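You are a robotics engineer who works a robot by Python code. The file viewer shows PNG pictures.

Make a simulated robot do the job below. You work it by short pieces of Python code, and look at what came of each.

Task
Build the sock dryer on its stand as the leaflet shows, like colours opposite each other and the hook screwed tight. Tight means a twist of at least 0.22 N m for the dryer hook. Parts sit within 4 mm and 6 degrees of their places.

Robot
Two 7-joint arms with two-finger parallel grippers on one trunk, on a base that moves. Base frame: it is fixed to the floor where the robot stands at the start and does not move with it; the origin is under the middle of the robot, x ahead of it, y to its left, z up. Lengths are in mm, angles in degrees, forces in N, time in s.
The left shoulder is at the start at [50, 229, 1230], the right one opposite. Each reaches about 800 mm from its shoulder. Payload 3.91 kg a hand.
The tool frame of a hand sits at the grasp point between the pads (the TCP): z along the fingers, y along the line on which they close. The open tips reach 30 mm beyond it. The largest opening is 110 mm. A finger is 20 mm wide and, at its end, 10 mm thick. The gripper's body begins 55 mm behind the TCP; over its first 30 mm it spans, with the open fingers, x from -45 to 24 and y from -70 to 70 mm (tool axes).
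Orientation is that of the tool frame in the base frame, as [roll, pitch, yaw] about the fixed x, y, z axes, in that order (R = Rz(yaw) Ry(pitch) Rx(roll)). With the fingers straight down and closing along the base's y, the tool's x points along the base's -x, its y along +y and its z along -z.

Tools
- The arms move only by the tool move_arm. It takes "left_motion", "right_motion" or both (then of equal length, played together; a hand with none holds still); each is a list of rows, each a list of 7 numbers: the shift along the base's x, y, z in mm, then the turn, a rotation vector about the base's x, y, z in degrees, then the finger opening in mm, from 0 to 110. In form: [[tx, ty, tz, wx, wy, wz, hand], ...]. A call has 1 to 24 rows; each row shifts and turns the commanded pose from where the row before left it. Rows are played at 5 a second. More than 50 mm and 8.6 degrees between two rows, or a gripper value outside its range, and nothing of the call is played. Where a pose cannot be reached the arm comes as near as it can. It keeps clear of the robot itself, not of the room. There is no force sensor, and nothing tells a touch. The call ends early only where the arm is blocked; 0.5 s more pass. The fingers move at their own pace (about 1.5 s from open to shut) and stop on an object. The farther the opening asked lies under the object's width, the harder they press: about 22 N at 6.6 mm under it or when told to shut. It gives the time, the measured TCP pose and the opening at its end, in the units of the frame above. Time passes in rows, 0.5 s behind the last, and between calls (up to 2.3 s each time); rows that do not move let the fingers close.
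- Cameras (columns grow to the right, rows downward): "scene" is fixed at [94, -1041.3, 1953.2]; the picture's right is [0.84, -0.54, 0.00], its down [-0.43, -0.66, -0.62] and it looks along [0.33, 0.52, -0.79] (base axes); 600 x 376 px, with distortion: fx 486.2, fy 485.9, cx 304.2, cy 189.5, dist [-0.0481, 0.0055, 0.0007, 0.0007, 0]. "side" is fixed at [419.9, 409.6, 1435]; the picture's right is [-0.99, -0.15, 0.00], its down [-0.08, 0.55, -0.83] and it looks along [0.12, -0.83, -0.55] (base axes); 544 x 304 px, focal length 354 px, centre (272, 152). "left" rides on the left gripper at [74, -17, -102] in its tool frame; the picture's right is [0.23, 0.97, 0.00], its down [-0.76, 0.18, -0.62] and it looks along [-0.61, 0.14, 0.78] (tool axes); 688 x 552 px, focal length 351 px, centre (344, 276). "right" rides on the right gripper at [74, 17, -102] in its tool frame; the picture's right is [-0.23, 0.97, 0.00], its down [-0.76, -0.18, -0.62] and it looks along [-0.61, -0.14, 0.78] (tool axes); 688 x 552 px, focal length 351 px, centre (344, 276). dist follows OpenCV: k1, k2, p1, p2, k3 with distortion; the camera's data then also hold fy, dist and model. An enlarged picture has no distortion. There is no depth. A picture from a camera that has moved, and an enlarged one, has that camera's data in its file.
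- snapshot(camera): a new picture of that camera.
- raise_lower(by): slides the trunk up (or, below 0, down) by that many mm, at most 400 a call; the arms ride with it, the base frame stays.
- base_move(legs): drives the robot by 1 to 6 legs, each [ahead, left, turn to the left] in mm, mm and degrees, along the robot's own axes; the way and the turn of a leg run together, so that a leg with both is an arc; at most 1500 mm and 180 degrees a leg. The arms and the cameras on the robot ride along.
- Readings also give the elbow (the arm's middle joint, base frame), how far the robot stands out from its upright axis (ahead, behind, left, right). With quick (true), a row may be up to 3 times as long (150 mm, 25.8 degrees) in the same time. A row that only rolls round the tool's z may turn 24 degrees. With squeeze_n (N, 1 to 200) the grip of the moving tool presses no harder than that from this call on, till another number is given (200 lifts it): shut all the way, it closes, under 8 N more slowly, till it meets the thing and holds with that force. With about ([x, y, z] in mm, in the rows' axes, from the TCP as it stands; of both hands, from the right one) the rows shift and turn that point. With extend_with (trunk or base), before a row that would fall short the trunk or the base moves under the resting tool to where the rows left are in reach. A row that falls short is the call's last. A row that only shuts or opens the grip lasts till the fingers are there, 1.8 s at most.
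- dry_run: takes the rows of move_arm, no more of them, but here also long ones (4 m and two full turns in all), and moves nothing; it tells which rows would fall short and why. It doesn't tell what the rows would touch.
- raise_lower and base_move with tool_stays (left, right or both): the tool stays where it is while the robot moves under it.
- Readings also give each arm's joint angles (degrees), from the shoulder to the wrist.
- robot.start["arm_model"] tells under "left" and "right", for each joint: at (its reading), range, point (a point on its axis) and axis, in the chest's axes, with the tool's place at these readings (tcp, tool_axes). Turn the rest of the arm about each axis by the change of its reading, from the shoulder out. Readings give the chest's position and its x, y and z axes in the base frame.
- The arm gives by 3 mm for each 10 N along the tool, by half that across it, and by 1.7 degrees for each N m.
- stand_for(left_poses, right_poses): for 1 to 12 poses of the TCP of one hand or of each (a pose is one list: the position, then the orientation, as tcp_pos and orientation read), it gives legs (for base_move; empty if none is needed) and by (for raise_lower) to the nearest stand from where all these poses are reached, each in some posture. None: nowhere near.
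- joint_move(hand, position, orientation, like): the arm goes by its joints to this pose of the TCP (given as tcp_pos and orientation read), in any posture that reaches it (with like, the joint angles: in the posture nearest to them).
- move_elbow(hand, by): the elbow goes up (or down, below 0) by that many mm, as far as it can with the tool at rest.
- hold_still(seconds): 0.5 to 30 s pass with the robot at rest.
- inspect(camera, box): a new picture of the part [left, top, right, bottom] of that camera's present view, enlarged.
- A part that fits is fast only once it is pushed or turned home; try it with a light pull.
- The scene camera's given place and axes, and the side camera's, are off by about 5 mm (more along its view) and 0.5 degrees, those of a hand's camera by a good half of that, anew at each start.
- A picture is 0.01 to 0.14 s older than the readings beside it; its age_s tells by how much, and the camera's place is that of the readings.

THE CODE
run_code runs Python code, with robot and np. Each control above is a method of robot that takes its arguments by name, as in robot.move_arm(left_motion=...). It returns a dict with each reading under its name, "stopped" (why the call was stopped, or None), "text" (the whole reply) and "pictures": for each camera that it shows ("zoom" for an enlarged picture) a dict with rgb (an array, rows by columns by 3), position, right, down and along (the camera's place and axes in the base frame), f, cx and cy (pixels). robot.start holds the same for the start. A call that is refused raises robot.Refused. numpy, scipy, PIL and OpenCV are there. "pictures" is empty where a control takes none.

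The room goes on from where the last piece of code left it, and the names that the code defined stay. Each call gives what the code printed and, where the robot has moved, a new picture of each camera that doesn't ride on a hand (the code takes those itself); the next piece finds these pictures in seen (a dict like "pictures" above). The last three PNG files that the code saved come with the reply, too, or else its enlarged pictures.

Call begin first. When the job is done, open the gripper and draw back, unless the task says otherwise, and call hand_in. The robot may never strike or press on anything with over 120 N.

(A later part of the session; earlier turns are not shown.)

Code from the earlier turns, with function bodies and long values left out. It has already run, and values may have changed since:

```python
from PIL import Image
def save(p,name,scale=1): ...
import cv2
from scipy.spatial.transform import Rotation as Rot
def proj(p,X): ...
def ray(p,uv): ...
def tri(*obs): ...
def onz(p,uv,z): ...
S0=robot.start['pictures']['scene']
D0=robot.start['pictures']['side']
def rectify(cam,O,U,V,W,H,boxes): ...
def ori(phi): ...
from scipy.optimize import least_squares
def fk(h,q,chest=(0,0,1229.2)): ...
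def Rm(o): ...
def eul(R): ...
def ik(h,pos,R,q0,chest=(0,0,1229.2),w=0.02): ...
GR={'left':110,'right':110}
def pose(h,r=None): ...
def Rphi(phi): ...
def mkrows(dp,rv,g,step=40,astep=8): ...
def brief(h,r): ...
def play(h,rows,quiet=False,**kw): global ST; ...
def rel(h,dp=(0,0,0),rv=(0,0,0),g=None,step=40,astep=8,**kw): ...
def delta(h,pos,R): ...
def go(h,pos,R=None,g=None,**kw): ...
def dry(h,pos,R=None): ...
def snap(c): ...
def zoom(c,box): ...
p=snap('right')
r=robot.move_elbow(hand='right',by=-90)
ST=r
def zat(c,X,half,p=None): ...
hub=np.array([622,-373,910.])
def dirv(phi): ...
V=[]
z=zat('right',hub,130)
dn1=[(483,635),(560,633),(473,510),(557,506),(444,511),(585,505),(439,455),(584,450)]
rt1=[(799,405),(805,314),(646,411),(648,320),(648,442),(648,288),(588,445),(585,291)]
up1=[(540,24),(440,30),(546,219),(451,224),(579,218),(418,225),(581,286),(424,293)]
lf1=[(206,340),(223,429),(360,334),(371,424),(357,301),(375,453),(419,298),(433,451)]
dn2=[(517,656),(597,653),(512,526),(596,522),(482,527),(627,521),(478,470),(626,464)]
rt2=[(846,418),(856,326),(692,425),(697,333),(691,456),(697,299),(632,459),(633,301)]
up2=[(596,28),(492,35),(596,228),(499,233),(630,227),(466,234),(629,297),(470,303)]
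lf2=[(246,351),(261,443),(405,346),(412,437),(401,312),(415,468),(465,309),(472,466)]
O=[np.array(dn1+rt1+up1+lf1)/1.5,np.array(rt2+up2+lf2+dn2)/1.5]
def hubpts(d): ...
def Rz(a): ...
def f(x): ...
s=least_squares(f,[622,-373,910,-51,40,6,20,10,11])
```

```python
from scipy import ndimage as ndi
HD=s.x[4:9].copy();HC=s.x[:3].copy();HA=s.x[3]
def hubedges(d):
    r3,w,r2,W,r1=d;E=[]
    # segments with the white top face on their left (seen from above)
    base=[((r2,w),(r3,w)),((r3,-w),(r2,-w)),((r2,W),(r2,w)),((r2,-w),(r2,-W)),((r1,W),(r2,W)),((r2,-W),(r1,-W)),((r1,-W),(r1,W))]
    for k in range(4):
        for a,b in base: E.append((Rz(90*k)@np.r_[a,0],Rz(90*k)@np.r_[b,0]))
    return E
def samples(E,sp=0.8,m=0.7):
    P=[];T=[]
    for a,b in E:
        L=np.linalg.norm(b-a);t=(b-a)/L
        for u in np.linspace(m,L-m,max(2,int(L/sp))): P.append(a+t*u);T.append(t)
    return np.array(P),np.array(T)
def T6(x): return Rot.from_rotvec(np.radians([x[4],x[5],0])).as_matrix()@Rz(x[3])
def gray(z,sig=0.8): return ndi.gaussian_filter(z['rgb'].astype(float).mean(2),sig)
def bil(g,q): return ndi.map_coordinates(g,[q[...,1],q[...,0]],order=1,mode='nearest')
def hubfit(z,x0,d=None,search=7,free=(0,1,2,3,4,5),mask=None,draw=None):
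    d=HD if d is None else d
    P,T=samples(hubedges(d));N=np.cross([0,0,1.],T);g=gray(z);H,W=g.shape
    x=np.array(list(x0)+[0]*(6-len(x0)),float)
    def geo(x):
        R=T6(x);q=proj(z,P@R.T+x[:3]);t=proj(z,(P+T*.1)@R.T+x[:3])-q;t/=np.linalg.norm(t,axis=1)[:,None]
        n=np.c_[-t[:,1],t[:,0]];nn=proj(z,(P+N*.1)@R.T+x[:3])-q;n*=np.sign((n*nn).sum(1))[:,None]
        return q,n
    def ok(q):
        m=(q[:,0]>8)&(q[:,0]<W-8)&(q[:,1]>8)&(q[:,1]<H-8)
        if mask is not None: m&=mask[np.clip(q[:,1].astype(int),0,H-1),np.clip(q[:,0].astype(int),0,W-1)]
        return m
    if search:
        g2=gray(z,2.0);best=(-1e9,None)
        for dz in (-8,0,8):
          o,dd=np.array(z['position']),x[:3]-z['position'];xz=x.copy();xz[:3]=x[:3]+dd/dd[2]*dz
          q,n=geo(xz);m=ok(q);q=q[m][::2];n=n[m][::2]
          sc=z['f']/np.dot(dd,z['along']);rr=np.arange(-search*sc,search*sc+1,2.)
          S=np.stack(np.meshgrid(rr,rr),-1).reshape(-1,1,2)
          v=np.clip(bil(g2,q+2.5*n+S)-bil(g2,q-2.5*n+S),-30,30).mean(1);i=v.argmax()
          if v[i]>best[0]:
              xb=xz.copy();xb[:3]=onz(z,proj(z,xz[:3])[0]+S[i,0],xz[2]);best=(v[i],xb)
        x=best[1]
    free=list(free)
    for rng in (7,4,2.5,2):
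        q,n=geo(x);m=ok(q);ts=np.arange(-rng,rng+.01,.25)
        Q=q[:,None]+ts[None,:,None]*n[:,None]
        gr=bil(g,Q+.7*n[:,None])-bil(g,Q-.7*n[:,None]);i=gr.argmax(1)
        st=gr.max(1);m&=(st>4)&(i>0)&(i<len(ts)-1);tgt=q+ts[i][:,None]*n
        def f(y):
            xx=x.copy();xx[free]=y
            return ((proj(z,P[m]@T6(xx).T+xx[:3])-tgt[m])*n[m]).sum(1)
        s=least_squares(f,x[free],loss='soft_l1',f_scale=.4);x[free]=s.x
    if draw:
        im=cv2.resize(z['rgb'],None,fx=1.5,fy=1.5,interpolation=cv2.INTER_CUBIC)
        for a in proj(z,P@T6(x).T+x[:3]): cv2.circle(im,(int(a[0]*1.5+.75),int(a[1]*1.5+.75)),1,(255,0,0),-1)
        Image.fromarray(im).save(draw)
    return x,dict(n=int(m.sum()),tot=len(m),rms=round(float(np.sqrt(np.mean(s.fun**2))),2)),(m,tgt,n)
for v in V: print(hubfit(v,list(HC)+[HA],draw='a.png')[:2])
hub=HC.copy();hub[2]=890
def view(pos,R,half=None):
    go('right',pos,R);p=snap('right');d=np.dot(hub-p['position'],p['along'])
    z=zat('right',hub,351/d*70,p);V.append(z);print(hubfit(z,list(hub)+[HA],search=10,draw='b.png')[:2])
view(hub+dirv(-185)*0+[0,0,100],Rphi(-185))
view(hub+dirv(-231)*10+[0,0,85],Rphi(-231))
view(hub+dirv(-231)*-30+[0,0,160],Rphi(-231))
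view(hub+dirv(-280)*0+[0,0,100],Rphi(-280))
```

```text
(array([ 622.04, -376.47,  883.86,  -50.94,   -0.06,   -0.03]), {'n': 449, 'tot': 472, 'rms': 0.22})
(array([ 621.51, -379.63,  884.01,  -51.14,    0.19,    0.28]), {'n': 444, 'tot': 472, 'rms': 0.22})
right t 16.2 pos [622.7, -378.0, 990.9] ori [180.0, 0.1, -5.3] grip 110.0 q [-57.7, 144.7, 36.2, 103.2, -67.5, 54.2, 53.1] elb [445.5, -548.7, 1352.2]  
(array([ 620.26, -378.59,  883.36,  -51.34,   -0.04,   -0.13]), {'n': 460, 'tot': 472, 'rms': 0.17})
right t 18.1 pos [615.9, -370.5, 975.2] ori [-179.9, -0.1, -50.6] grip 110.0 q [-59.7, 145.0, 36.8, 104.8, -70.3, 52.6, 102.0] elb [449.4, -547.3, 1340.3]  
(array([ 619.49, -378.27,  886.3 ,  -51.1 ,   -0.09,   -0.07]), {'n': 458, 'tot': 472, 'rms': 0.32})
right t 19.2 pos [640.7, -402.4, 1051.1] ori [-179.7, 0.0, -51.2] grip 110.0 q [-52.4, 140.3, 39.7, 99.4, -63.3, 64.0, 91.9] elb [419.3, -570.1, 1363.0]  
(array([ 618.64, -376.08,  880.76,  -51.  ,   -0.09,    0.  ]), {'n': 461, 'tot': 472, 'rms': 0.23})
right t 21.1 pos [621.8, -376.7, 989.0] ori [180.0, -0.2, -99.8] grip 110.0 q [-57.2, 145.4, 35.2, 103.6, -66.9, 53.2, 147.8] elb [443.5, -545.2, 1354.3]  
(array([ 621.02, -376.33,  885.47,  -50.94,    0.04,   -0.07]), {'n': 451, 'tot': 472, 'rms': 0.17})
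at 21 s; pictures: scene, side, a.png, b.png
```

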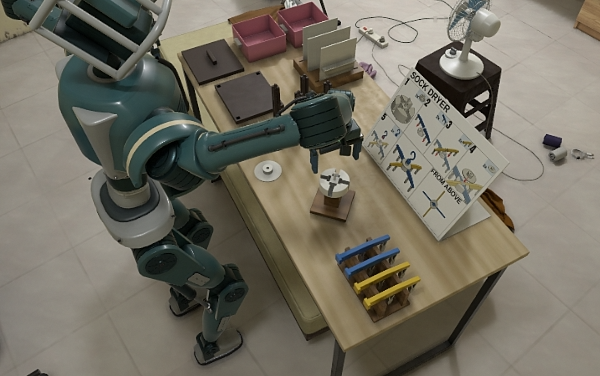

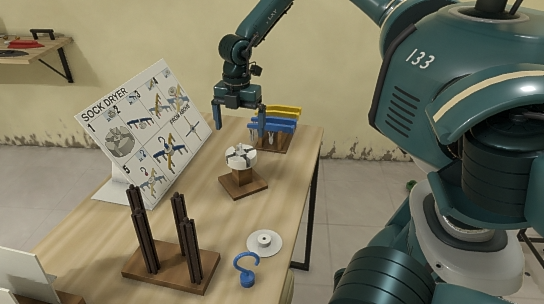

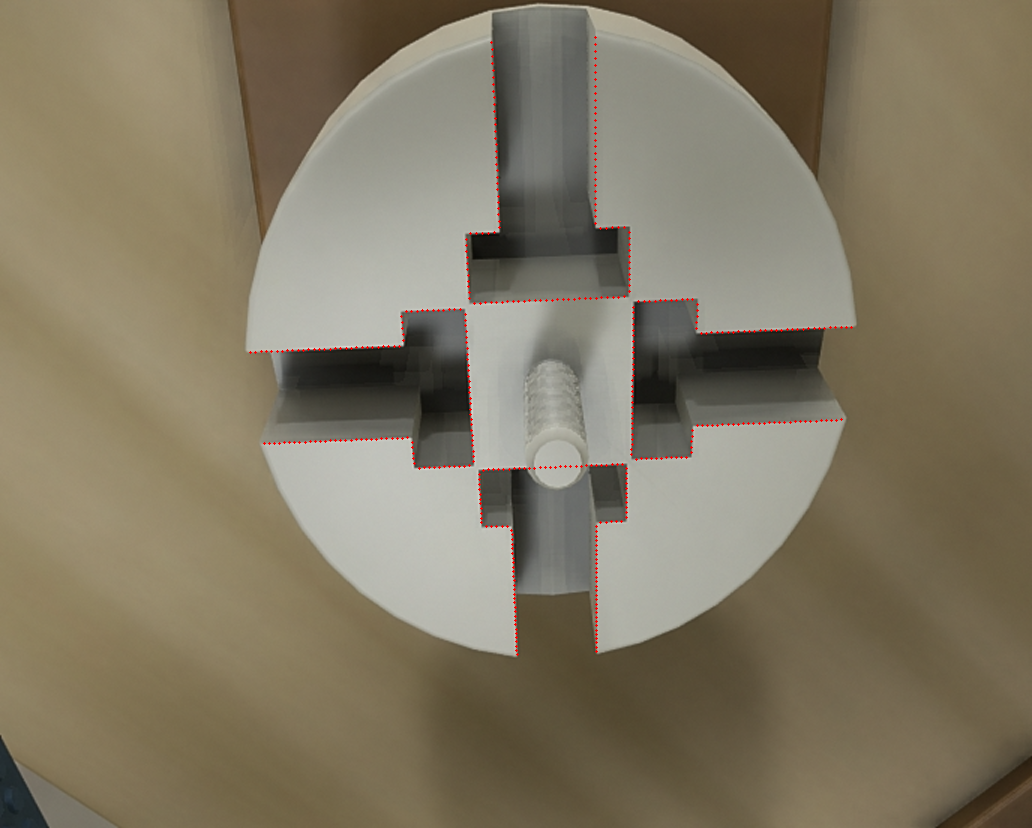

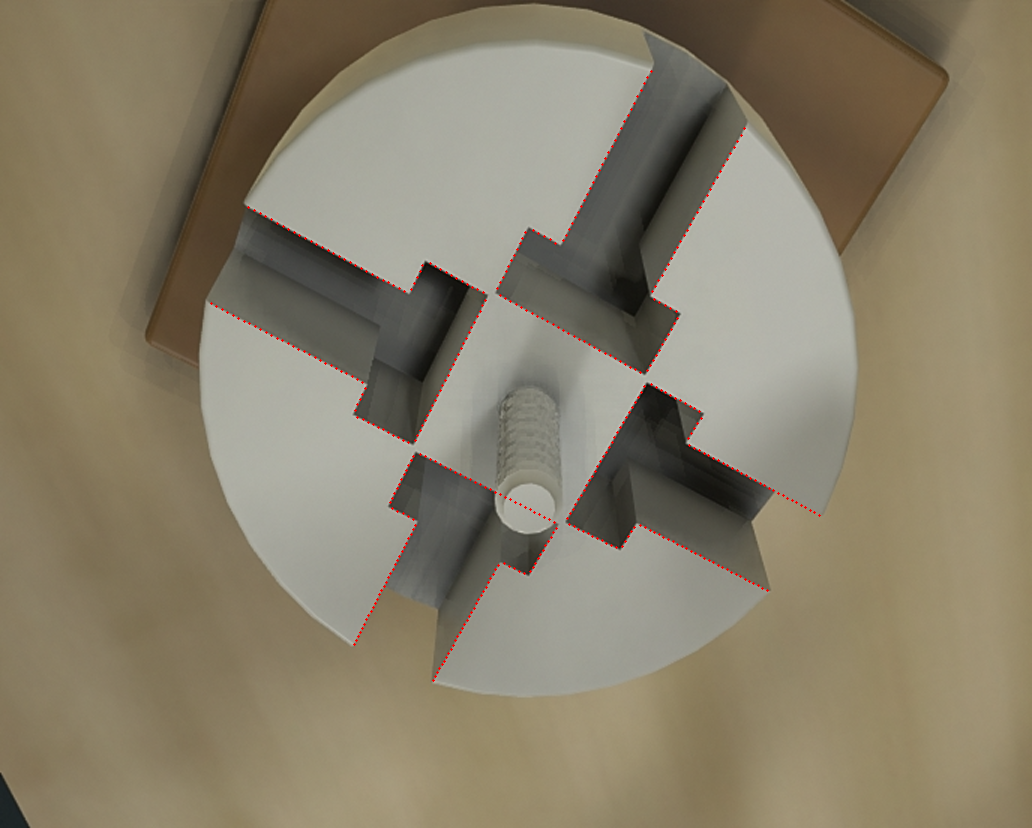

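```python
def tilt(phi,ax,ay): return Rphi(phi)@Rot.from_rotvec(np.radians([ax,ay,0])).as_matrix()
def viewR(R,dist,off=(0,0,0)):
    view(hub-R[:,2]*dist+R@np.array(off,float),R)
viewR(tilt(-200,0,15),110)
viewR(tilt(-141,0,0),80,(10,0,0))
viewR(tilt(-141,0,0),170,(50,0,0))
viewR(tilt(-100,0,-18),110)
viewR(tilt(-51,18,0),120)
viewR(tilt(-51,-15,0),120)
viewR(tilt(-10,0,20),110)
viewR(tilt(-10,0,0),80,(10,0,0))
viewR(tilt(-10,0,0),170,(50,0,0))
for z in V[:4]:
    p,R=pose('right',z['st']);print(R.T@(z['position']-p),R.T@z['along'])
```

```text
right t 23.9 pos [594.7, -368.5, 996.5] ori [179.5, -14.6, -19.8] grip 110.0 q [-55.6, 141.0, 38.5, 120.2, -96.4, 54.5, 95.7] elb [426.7, -562.2, 1349.9]  
(array([ 622.57, -379.55,  882.63,  -50.72,    0.26,    0.56]), {'n': 455, 'tot': 472, 'rms': 0.19})
right t 25.9 pos [629.8, -373.2, 971.7] ori [-179.6, 0.0, 39.1] grip 110.0 q [-66.5, 141.9, 44.9, 100.4, -74.2, 58.3, 11.2] elb [453.2, -558.5, 1312.7]  
(array([ 620.93, -379.82,  885.8 ,  -50.82,   -0.04,    0.08]), {'n': 464, 'tot': 472, 'rms': 0.17})
right t 26.9 pos [660.9, -345.0, 1060.1] ori [180.0, 0.0, 38.9] grip 110.0 q [-60.0, 146.5, 50.9, 93.4, -64.8, 69.1, 7.5] elb [454.3, -538.3, 1348.1]  
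(array([ 618.06, -381.66,  881.54,  -50.95,    0.07,   -0.  ]), {'n': 467, 'tot': 472, 'rms': 0.2})
right t 27.8 pos [646.6, -345.5, 1035.8] ori [178.4, 6.4, 54.2] grip 110.0 q [-66.3, 146.9, 55.9, 94.5, -72.5, 75.5, -1.9] elb [465.0, -535.5, 1326.3]  
(array([ 619.28, -381.97,  882.42,  -50.74,   -0.18,    0.1 ]), {'n': 460, 'tot': 472, 'rms': 0.21})
right t 28.6 pos [646.3, -346.9, 1031.7] ori [-179.7, 6.8, 61.5] grip 110.0 q [-67.0, 146.6, 56.1, 94.0, -72.0, 75.9, -10.0] elb [466.3, -536.0, 1321.6]  
(array([ 618.74, -382.27,  882.44,  -51.12,    0.01,   -0.19]), {'n': 458, 'tot': 472, 'rms': 0.18})
right t 30.8 pos [598.1, -399.0, 1005.2] ori [164.8, -0.2, 129.0] grip 110.0 q [-51.9, 126.5, 35.1, 117.7, -83.7, 45.8, -75.7] elb [376.4, -620.0, 1330.7]  
(array([ 624.23, -377.34,  884.32,  -50.71,    0.06,    0.02]), {'n': 462, 'tot': 472, 'rms': 0.19})
right t 32.5 pos [647.2, -385.2, 997.1] ori [178.5, -15.7, 163.6] grip 110.0 q [-66.4, 146.4, 42.3, 83.2, -49.4, 70.6, -135.1] elb [466.1, -539.7, 1315.4]  
(array([ 621.75, -376.73,  883.61,  -50.97,   -0.1 ,   -0.08]), {'n': 469, 'tot': 472, 'rms': 0.21})
right t 33.5 pos [611.3, -378.7, 970.0] ori [-179.8, 0.1, 169.8] grip 110.0 q [-59.3, 144.7, 34.7, 105.6, -70.9, 51.0, -118.7] elb [444.9, -549.3, 1344.1]  
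(array([ 622.83, -376.33,  885.46,  -51.02,   -0.08,   -0.13]), {'n': 453, 'tot': 472, 'rms': 0.18})
right t 34.6 pos [570.8, -367.7, 1060.0] ori [179.9, -0.2, 170.3] grip 110.0 q [-46.5, 137.8, 40.5, 116.1, -66.9, 63.2, -116.0] elb [401.3, -579.3, 1377.7]  
(array([ 627.18, -378.09,  878.93,  -51.02,   -0.03,    0.08]), {'n': 455, 'tot': 472, 'rms': 0.16})
[  76.13   16.94 -101.99] [-0.61 -0.14  0.78]
[  73.1    17.71 -102.11] [-0.61 -0.14  0.78]
[  73.62   17.06 -100.73] [-0.6  -0.14  0.78]
[  72.54   18.23 -103.01] [-0.61 -0.14  0.78]
at 35 s; pictures: scene, side, b.png
```

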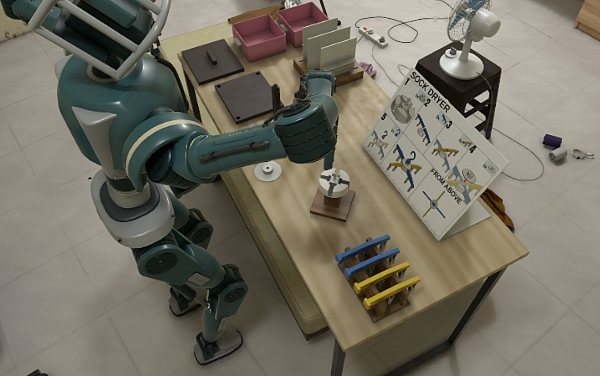

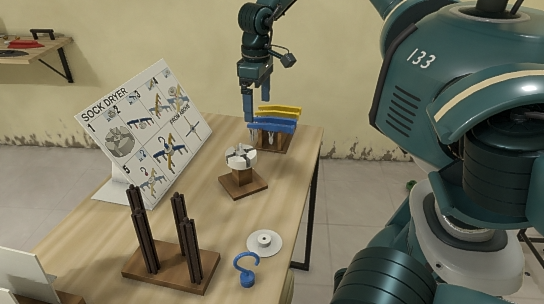

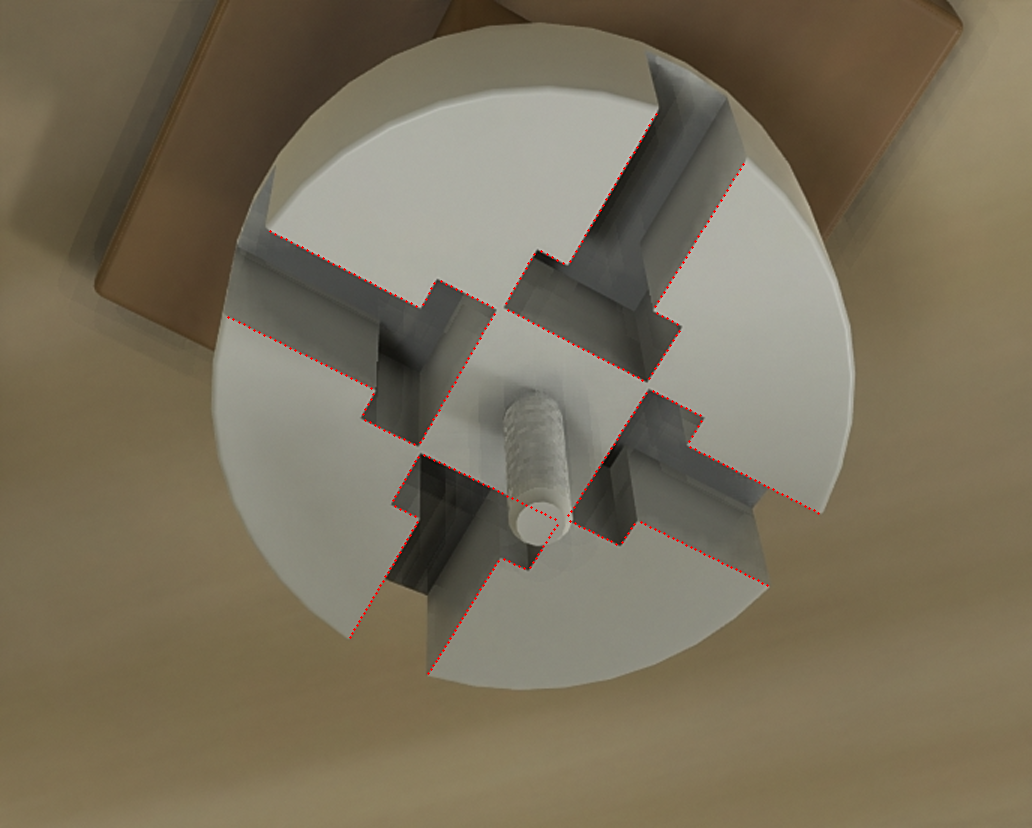

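```python
FITS=[hubfit(v,list(hub)+[HA],search=10) for v in V]
def camR(z):
    R=np.c_[z['right'],z['down'],z['along']];u,_,vt=np.linalg.svd(R);return u@vt
def corr(z,c):
    R=camR(z);o=dict(z);o['position']=z['position']+R@c[:3];R2=R@Rot.from_rotvec(np.radians(c[3:6])).as_matrix()
    o['right'],o['down'],o['along']=R2.T;return o
rels=[(camR(v).T@(F[0][:3]-v['position']),camR(v).T@T6(F[0])) for v,F in zip(V,FITS)]
def f(x):
    out=[]
    for v,(t,R) in zip(V,rels):
        z=corr(v,x[7:13]);Rc=camR(z)
        out+=list(z['position']+Rc@t*x[6]-x[:3])+list(np.degrees(Rot.from_matrix(Rc@R@T6(x[:6]).T).as_rotvec())*5)
    return np.r_[out,x[7:10]/3*.7,x[10:13]/.3*.7]
s=least_squares(f,list(hub)+[HA,0,0,1,0,0,0,0,0,0]);print(np.round(s.x,3).tolist());print(s.fun[:-6].reshape(-1,6))
J=s.jac;print(np.sqrt(np.diag(np.linalg.inv(J.T@J)))*np.std(s.fun))
print(HD*s.x[6])
CAL=s.x.copy()
```

```text
[621.332, -377.895, 892.866, -50.787, 0.0, 0.016, 0.941, -1.53, 0.404, 5.197, 0.054, 0.125, -0.134]
[[-0.54  1.48 -0.21 -0.02 -0.17  0.14]
 [-0.3  -0.06 -0.15  1.03  1.07 -0.83]
 [ 0.53  0.18 -1.1  -0.33 -0.97 -1.84]
 [-0.51 -0.31  0.9  -0.73 -0.48 -0.65]
 [ 0.09 -0.27  0.09 -0.71 -0.12 -0.16]
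 [ 0.43  0.02  0.89 -0.04 -0.27  0.13]
 [ 0.7  -0.36 -1.17  0.85  2.61  1.21]
 [ 0.61  0.12  0.05 -0.13  0.02  0.76]
 [-0.17 -0.1   1.25  0.38 -0.36  0.1 ]
 [-0.23 -0.04  0.43 -0.72  0.25  1.16]
 [-1.08 -0.52  0.32  0.28 -1.16 -0.72]
 [-0.71 -0.63  0.43  0.39 -0.1   1.32]
 [ 0.96 -0.16 -0.19 -0.07 -0.36 -0.08]
 [-0.78  0.8  -0.34 -0.22 -0.49 -0.26]
 [ 1.02 -0.13 -1.2   0.03  0.54 -0.26]]
[0.18 0.18 1.3  0.19 0.04 0.04 0.   0.34 0.85 1.43 0.04 0.12 0.15]
[42.19  6.35 20.16 10.81 11.51]
at 35 s; pictures: none, as the robot has not moved
```

```python
HD=HD*CAL[6];HC=CAL[:3].copy();HA=CAL[3];hub=HC.copy();CC=CAL[7:13].copy()
def cz(z): return corr(z,CC)
go('right',(570,-590,985),Rphi(-10))
A1=cz(snap('right'));save(A1,'a.png',1.5)
A1z=cz(zat('right',[530,-590,860],150));save(A1z,'b.png',1.5)
Z=zoom('side',[240,95,310,160]);save(Z,'c.png',2);RS=Z
```

```text
right t 36.3 pos [573.1, -591.2, 984.7] ori [-180.0, -0.3, 169.9] grip 110.0 q [-44.4, 110.2, 23.8, 101.1, -79.0, 66.0, -149.7] elb [307.8, -666.6, 1297.4]
at 36 s; pictures: scene, side, a.png, b.png, c.png
```

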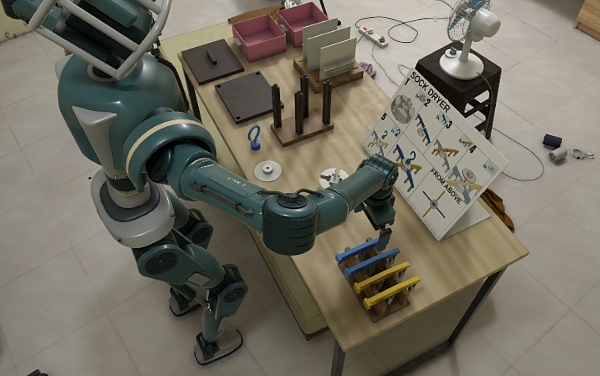

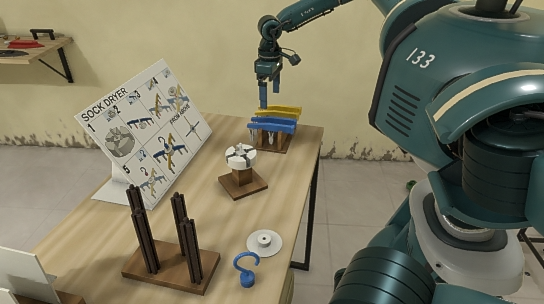

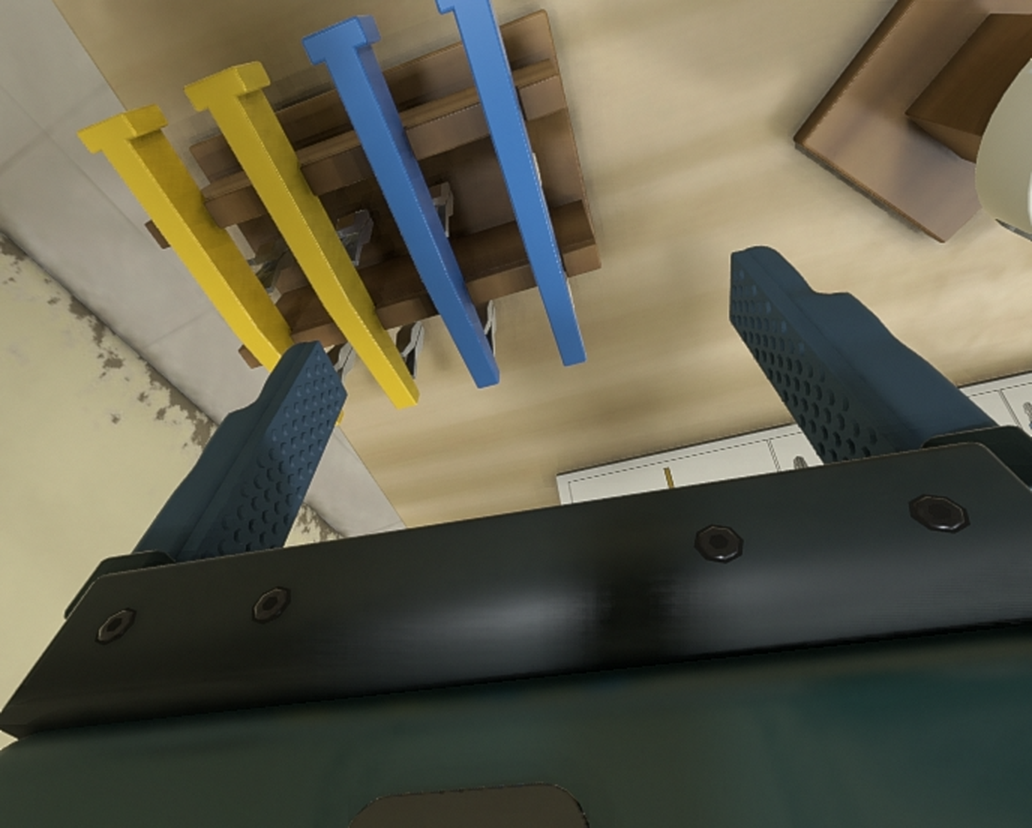

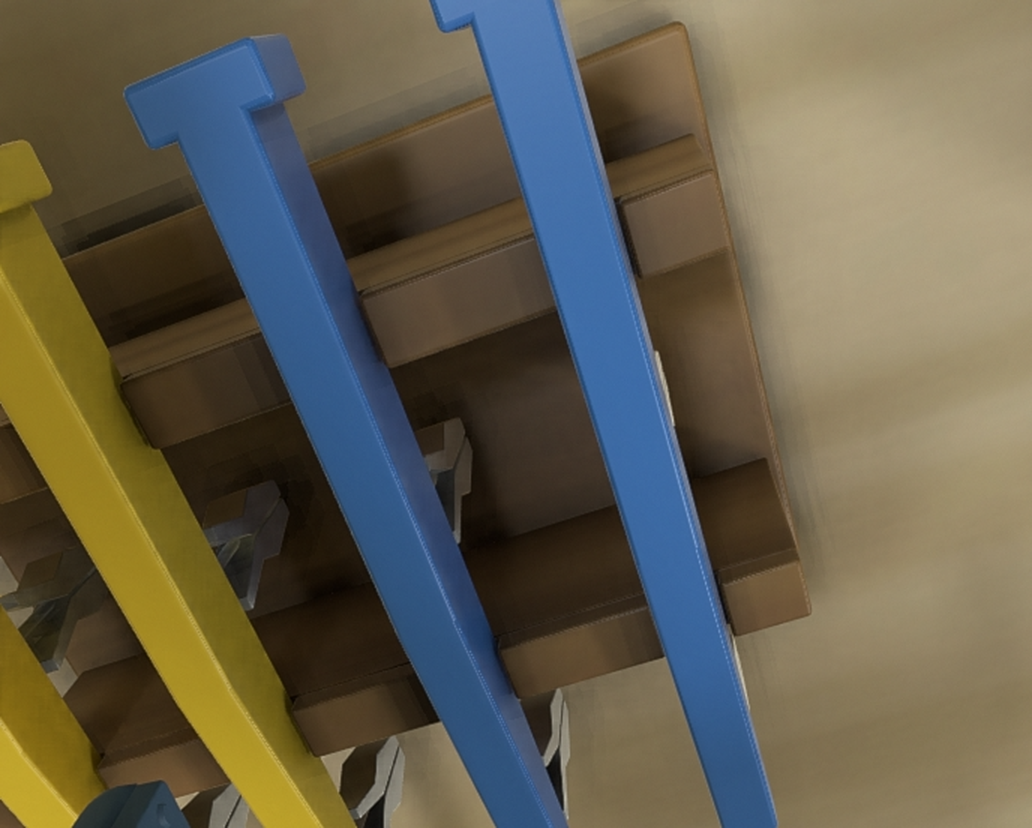

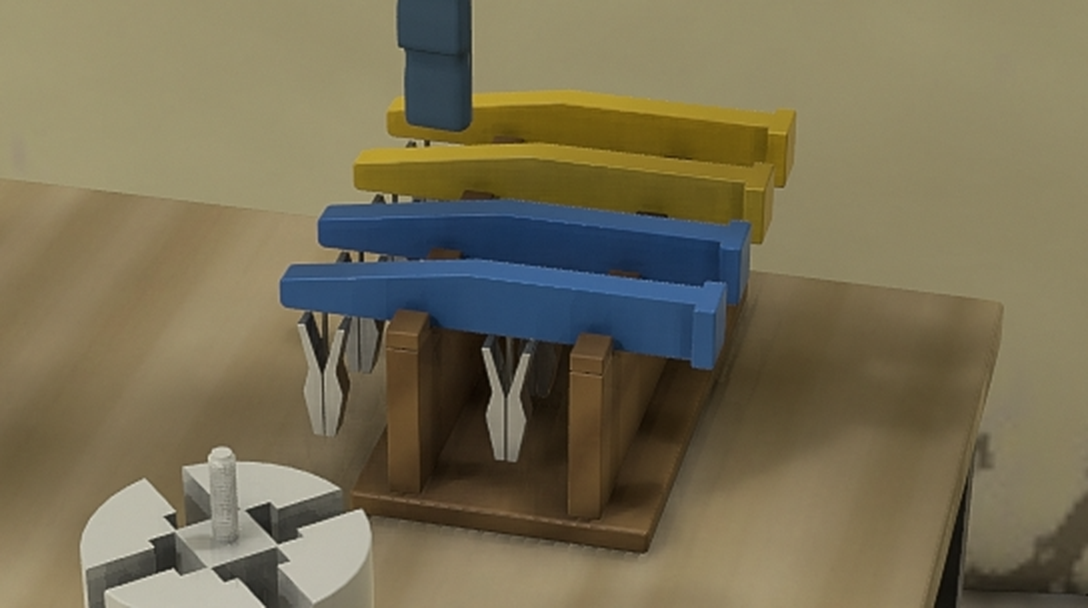

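```python
go('right',(525,-540,960),Rphi(-10))
A2=cz(snap('right'));save(A2,'a.png',2)
go('right',(515,-680,960),Rphi(-10))
A3=cz(snap('right'));save(A3,'b.png',2)
```

```text
right t 37.1 pos [523.8, -539.5, 961.6] ori [-179.7, 0.3, 169.8] grip 110.0 q [-41.7, 105.6, 20.1, 116.6, -89.8, 64.8, -135.1] elb [285.4, -676.1, 1278.5]  
right t 38.5 pos [515.7, -680.1, 957.9] ori [179.5, 0.1, 170.1] grip 110.0 q [-33.3, 85.0, 22.5, 97.3, -95.2, 79.5, -164.7] elb [222.3, -689.2, 1203.8]
at 39 s; pictures: scene, side, a.png, b.png
```

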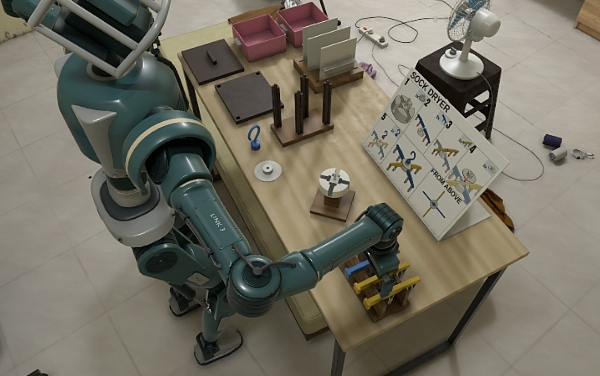

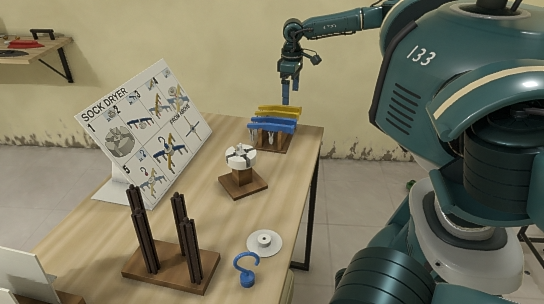

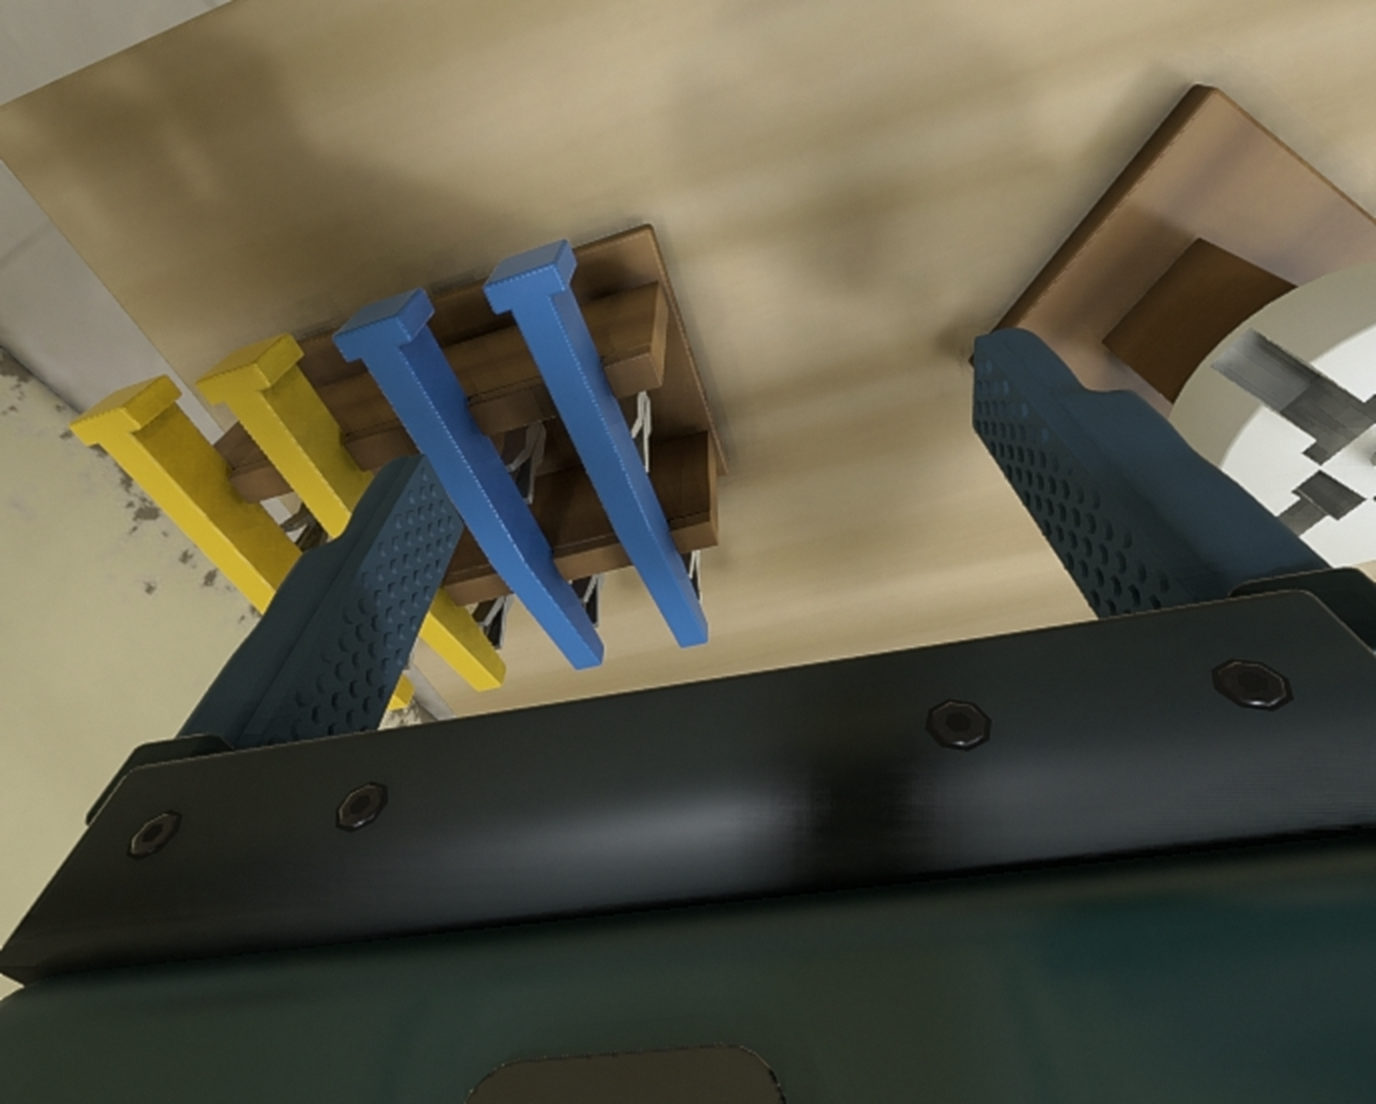

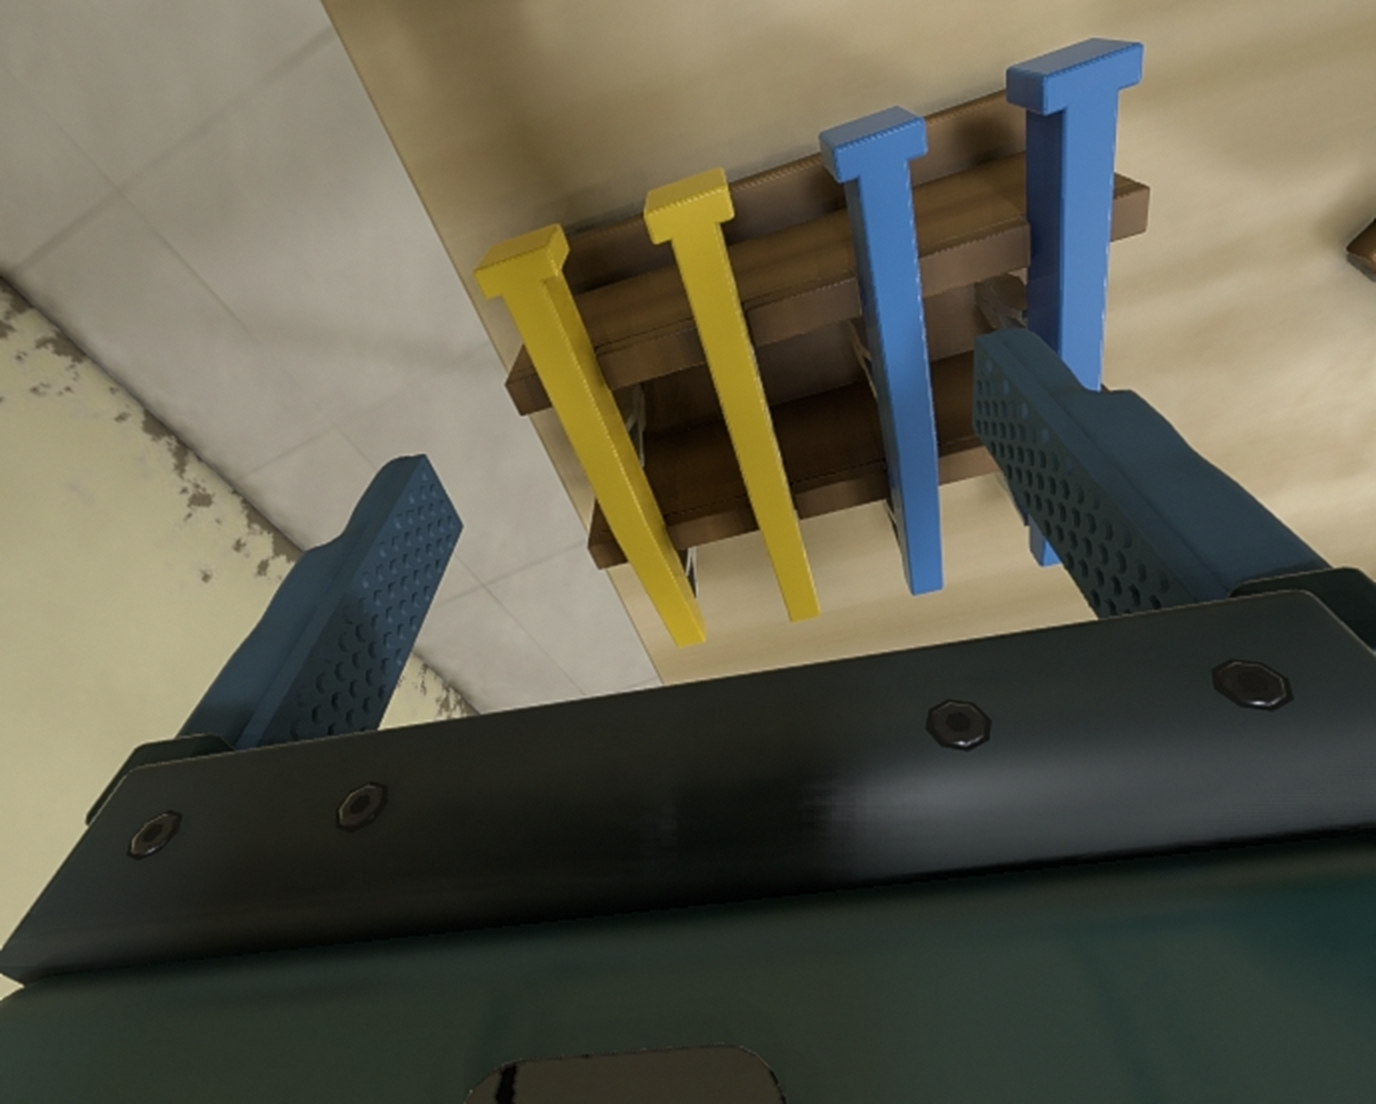

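```python
def t2(a,b): return tri((A2,np.array(a)/2),(A3,np.array(b)/2))
H={'b1':(((484,287),(1037,80)),((556,259),(1143,43)),((692,645),(1050,565))),
'b2':(((333,336),(831,147)),((404,308),(924,118)),((588,667),(928,592))),
'y1':(((196,383),(645,215)),((256,362),(727,188)),((490,687),(806,618))),
'y2':(((70,428),(475,273)),((122,408),(547,248)),((398,710),(692,644)))}
ARM={}
for k,v in H.items():
    P=[t2(*a) for a in v];print(k,P)
    h=(P[0][0]+P[1][0])/2;d=P[2][0]-h;ARM[k]=(h,np.degrees(np.arctan2(d[1],d[0])));print('  ',ARM[k],np.linalg.norm(d[:2]),np.linalg.norm(P[0][0]-P[1][0]))
print('head bottom',t2((569,239),(1095,37)),'rail',t2((660,388),(1147,231)), 'rail top',t2((650,355),(1150,186)))
# camera in the tool frame
ts=[];Rs=[]
for z in V:
    p,R=pose('right',z['st']);ts.append(R.T@(z['position']-p));Rs.append(R.T@camR(z))
print(np.mean(ts,0),np.std(ts,0));Rn=Rot.from_matrix(Rs).mean().as_matrix();print(Rn.T)
al=np.array([-74,-17,102.]);al/=np.linalg.norm(al);rt=np.cross([0,0,1],-al);rt/=np.linalg.norm(rt);print(al,rt,np.cross(al,rt))
NOM=dict(position=np.array([74,17,-102.]),right=Rn[:,0],down=Rn[:,1],along=Rn[:,2],f=351.3,cx=344,cy=276)
TC=cz(NOM);print(TC['position'])
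tips=[[10,-55,30],[-10,-55,30],[10,55,30],[-10,55,30]]
print(proj(NOM,tips)*2,proj(TC,tips)*2)
```

```text
b1 [(array([ 492.46, -587.32,  868.85]), [0.06, 0.06]), (array([ 493.9 , -565.85,  869.76]), [0.42, 0.42]), (array([ 651.79, -594.41,  857.2 ]), [0.39, 0.39])]
   (array([ 493.18, -576.59,  869.31]), np.float64(-6.4102674280654535)) 159.59960909173114 21.54150204326674
b2 [(array([ 487.18, -633.23,  869.48]), [0.05, 0.05]), (array([ 489.65, -611.53,  867.07]), [0.68, 0.68]), (array([ 644.47, -638.6 ,  859.99]), [0.44, 0.44])]
   (array([ 488.41, -622.38,  868.27]), np.float64(-5.933019807333346)) 156.89898247024254 21.966572152194185
y1 [(array([ 483.05, -679.24,  869.98]), [0.29, 0.29]), (array([ 485.16, -658.59,  869.75]), [0.49, 0.49]), (array([ 640.58, -684.73,  858.68]), [0.45, 0.45])]
   (array([ 484.11, -668.91,  869.86]), np.float64(-5.771614218609347)) 157.27094618727287 20.753734984950384
y2 [(array([ 478.59, -724.84,  871.16]), [0.04, 0.04]), (array([ 480.24, -704.91,  870.97]), [0.24, 0.24]), (array([ 637.25, -731.16,  858.55]), [0.13, 0.13])]
   (array([ 479.41, -714.87,  871.07]), np.float64(-5.890935035662829)) 158.67257202865974 20.000478261019612
head bottom (array([ 494.27, -565.96,  847.55]), [0.17, 0.17]) rail (array([ 542.34, -559.13,  856.19]), [0.16, 0.16]) rail top (array([ 531.58, -557.67,  855.02]), [0.37, 0.37])
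[  73.77   17.05 -101.47] [1.21 0.62 0.82]
[[-0.23  0.97  0.  ]
 [-0.76 -0.18 -0.62]
 [-0.61 -0.14  0.78]]
[-0.58 -0.13  0.8 ] [-0.22  0.97  0.  ] [-0.78 -0.18 -0.6 ]
[ 70.89  14.7  -98.19]
[[431.99 456.34]
 [470.34 528.48]
 [953.38 344.84]
 [953.23 433.65]] [[428.78 451.02]
 [468.37 526.06]
 [970.69 336.07]
 [968.78 428.84]]
at 39 s; pictures: none, as the robot has not moved
```

```python
PH=-5.9
for k in ARM: ARM[k][0][2]=870
def armwire(L=85,hw=10,hl=8,sw=6,h=22):
    # x along the arm from the head's end, z up, top at 0
    o=[(0,-hw),(hl,-hw),(hl,-sw),(L,-sw),(L,sw),(hl,sw),(hl,hw),(0,hw)]
    E=[(np.r_[o[i],0.],np.r_[o[(i+1)%8],0.]) for i in range(8)]
    B=[(a-[0,0,h],b-[0,0,h]) for a,b in E]
    return E,B
def overlay(z,sets,name,sc=1.5):
    im=cv2.resize(z['rgb'],None,fx=sc,fy=sc,interpolation=cv2.INTER_CUBIC)
    for E,R,t,col in sets:
        for a,b in E:
            q=(proj(z,[R@a+t,R@b+t])+.5)*sc-.5
            cv2.line(im,tuple(int(v*16) for v in q[0]),tuple(int(v*16) for v in q[1]),col,1,cv2.LINE_AA,4)
    Image.fromarray(im).save(name)
def toolcam(z):
    o=dict(z)
    for k in ('position','right','down','along'): o[k]=TC[k]
    return o
def campose(z): # tool pose from a corrected picture
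    R=camR(z)@camR(TC).T;return z['position']-R@TC['position'],R
g=ARM['b1'][0]+dirv(PH)*62
go('right',[g[0],g[1],925],Rphi(PH),g=36)
rel('right',quiet=True)
z=cz(zat('right',ARM['b1'][0]+dirv(PH)*30,170));print(campose(z)[0],g)
E,B=armwire();overlay(z,[(E,Rz(PH),ARM['b1'][0],(255,0,0))],'a.png')
```

```text
right t 39.6 pos [554.6, -585.2, 924.2] ori [-179.6, -0.1, 174.2] grip 40.2 q [-52.4, 112.5, 19.5, 102.6, -82.8, 53.6, -150.1] elb [325.1, -663.1, 1290.5]  
[ 554.85 -584.84  922.88] [ 554.86 -582.96  870.  ]
at 40 s; pictures: scene, side, a.png
```

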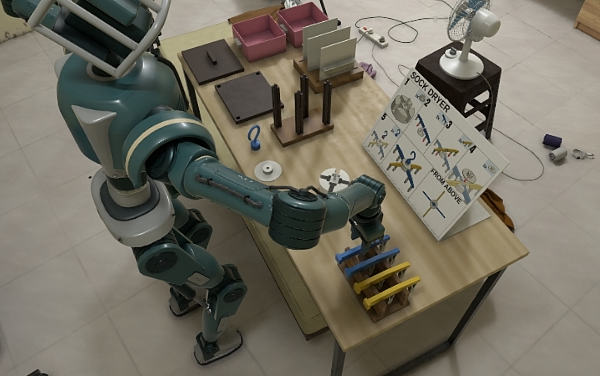

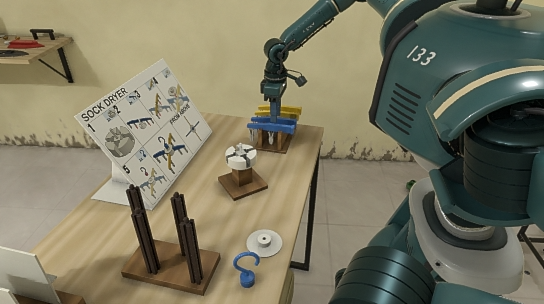

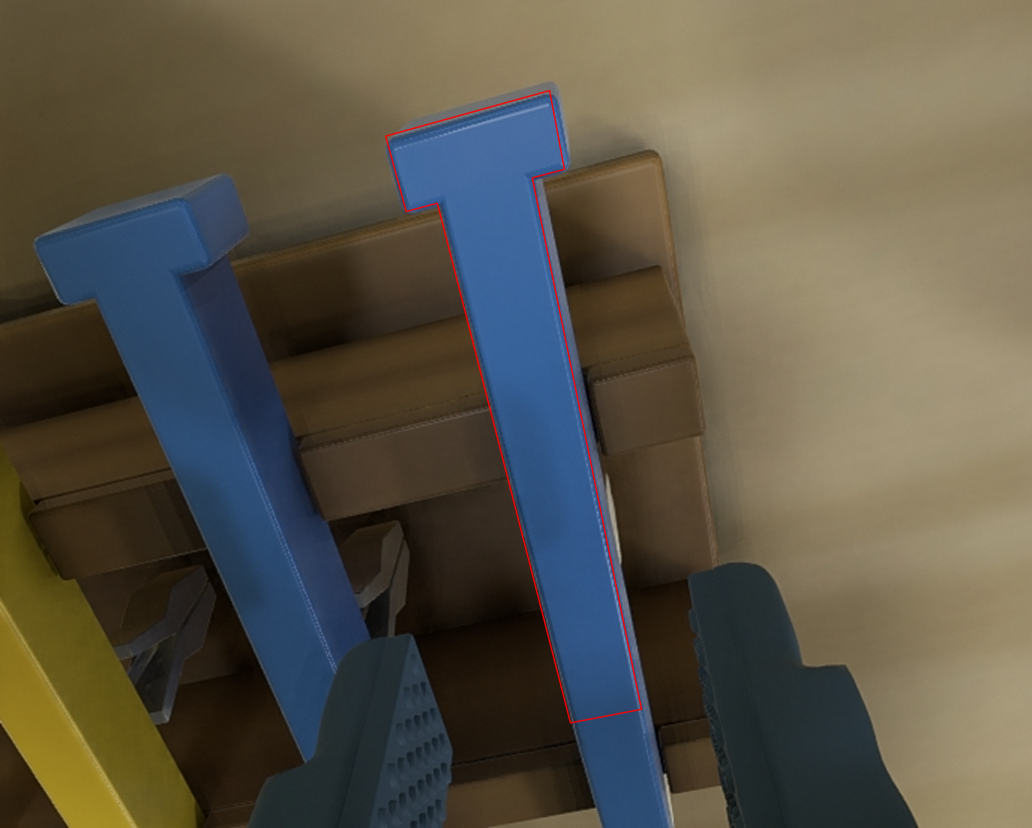

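```python
def meas(h='right'):
    p,R=pose(h)
    if h!='right': return p,R
    p2,R2=campose(cz(snap(h)))
    return (p+p2)/2,Rot.from_matrix([R,R2]).mean().as_matrix()
EST={'right':list(meas()),'left':list(pose('left'))}
def rvd(R): return np.degrees(Rot.from_matrix(R).as_rotvec())
def Rv(v): return Rot.from_rotvec(np.radians(v)).as_matrix()
def rel(h,dp=(0,0,0),rv=(0,0,0),g=None,step=40,astep=8,gain=0.3,hold=0,**kw):
    rows=mkrows(dp,rv,GR[h] if g is None else g,step,astep);rows+=[[0]*6+[rows[-1][6]]]*hold
    try: r=play(h,rows,**kw)
    except RuntimeError:
        EST[h]=list(meas(h));raise
    p=EST[h][0]+dp;R=Rv(rv)@EST[h][1];pm,Rm_=meas(h);e=pm-p;er=rvd(Rm_@R.T)
    if gain and (np.linalg.norm(e)>5 or np.linalg.norm(er)>1.2): print('!! off the aim',e,er);gain=1
    EST[h]=[p+gain*e,Rv(gain*er)@R]
    if not kw.get('quiet'): print('   est',EST[h][0],np.array(eul(EST[h][1])),'meas-cmd',e,er)
    return r
def delta(h,pos,R):
    p,R0=EST[h]
    return np.array(pos,float)-p,(rvd(R@R0.T) if R is not None else np.zeros(3))
go('right',[g[0],g[1],905],Rphi(PH),g=34,step=15)
go('right',[g[0],g[1],879.5],Rphi(PH),g=34,step=10)
z=cz(zat('right',ARM['b1'][0]+dirv(PH)*30,200));print(campose(z)[0],g)
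overlay(z,[(E,Rz(PH),ARM['b1'][0],(255,0,0))],'a.png')
save(zoom('side',[240,95,310,160]),'b.png',2)
```

```text
right t 40.8 pos [554.1, -580.4, 905.4] ori [-179.7, -0.1, 174.1] grip 33.6 q [-56.7, 114.3, 20.2, 101.5, -82.8, 50.1, -149.2] elb [336.3, -660.8, 1289.0]  
   est [ 554.77 -582.48  905.27] [-179.91   -0.05  174.11] meas-cmd [-0.28  1.59  0.91] [-0.28  0.18  0.02]
right t 41.9 pos [554.7, -581.6, 879.6] ori [179.9, 0.0, 174.2] grip 33.6 q [-61.8, 118.2, 18.4, 98.9, -80.5, 43.0, -149.8] elb [359.3, -651.1, 1286.6]  
   est [ 554.73 -582.54  879.54] [179.97  -0.02 174.14] meas-cmd [-0.43  1.4   0.12] [0.1  0.04 0.13]
[ 554.16 -581.53  879.63] [ 554.86 -582.96  870.  ]
at 42 s; pictures: scene, side, a.png, b.png
```

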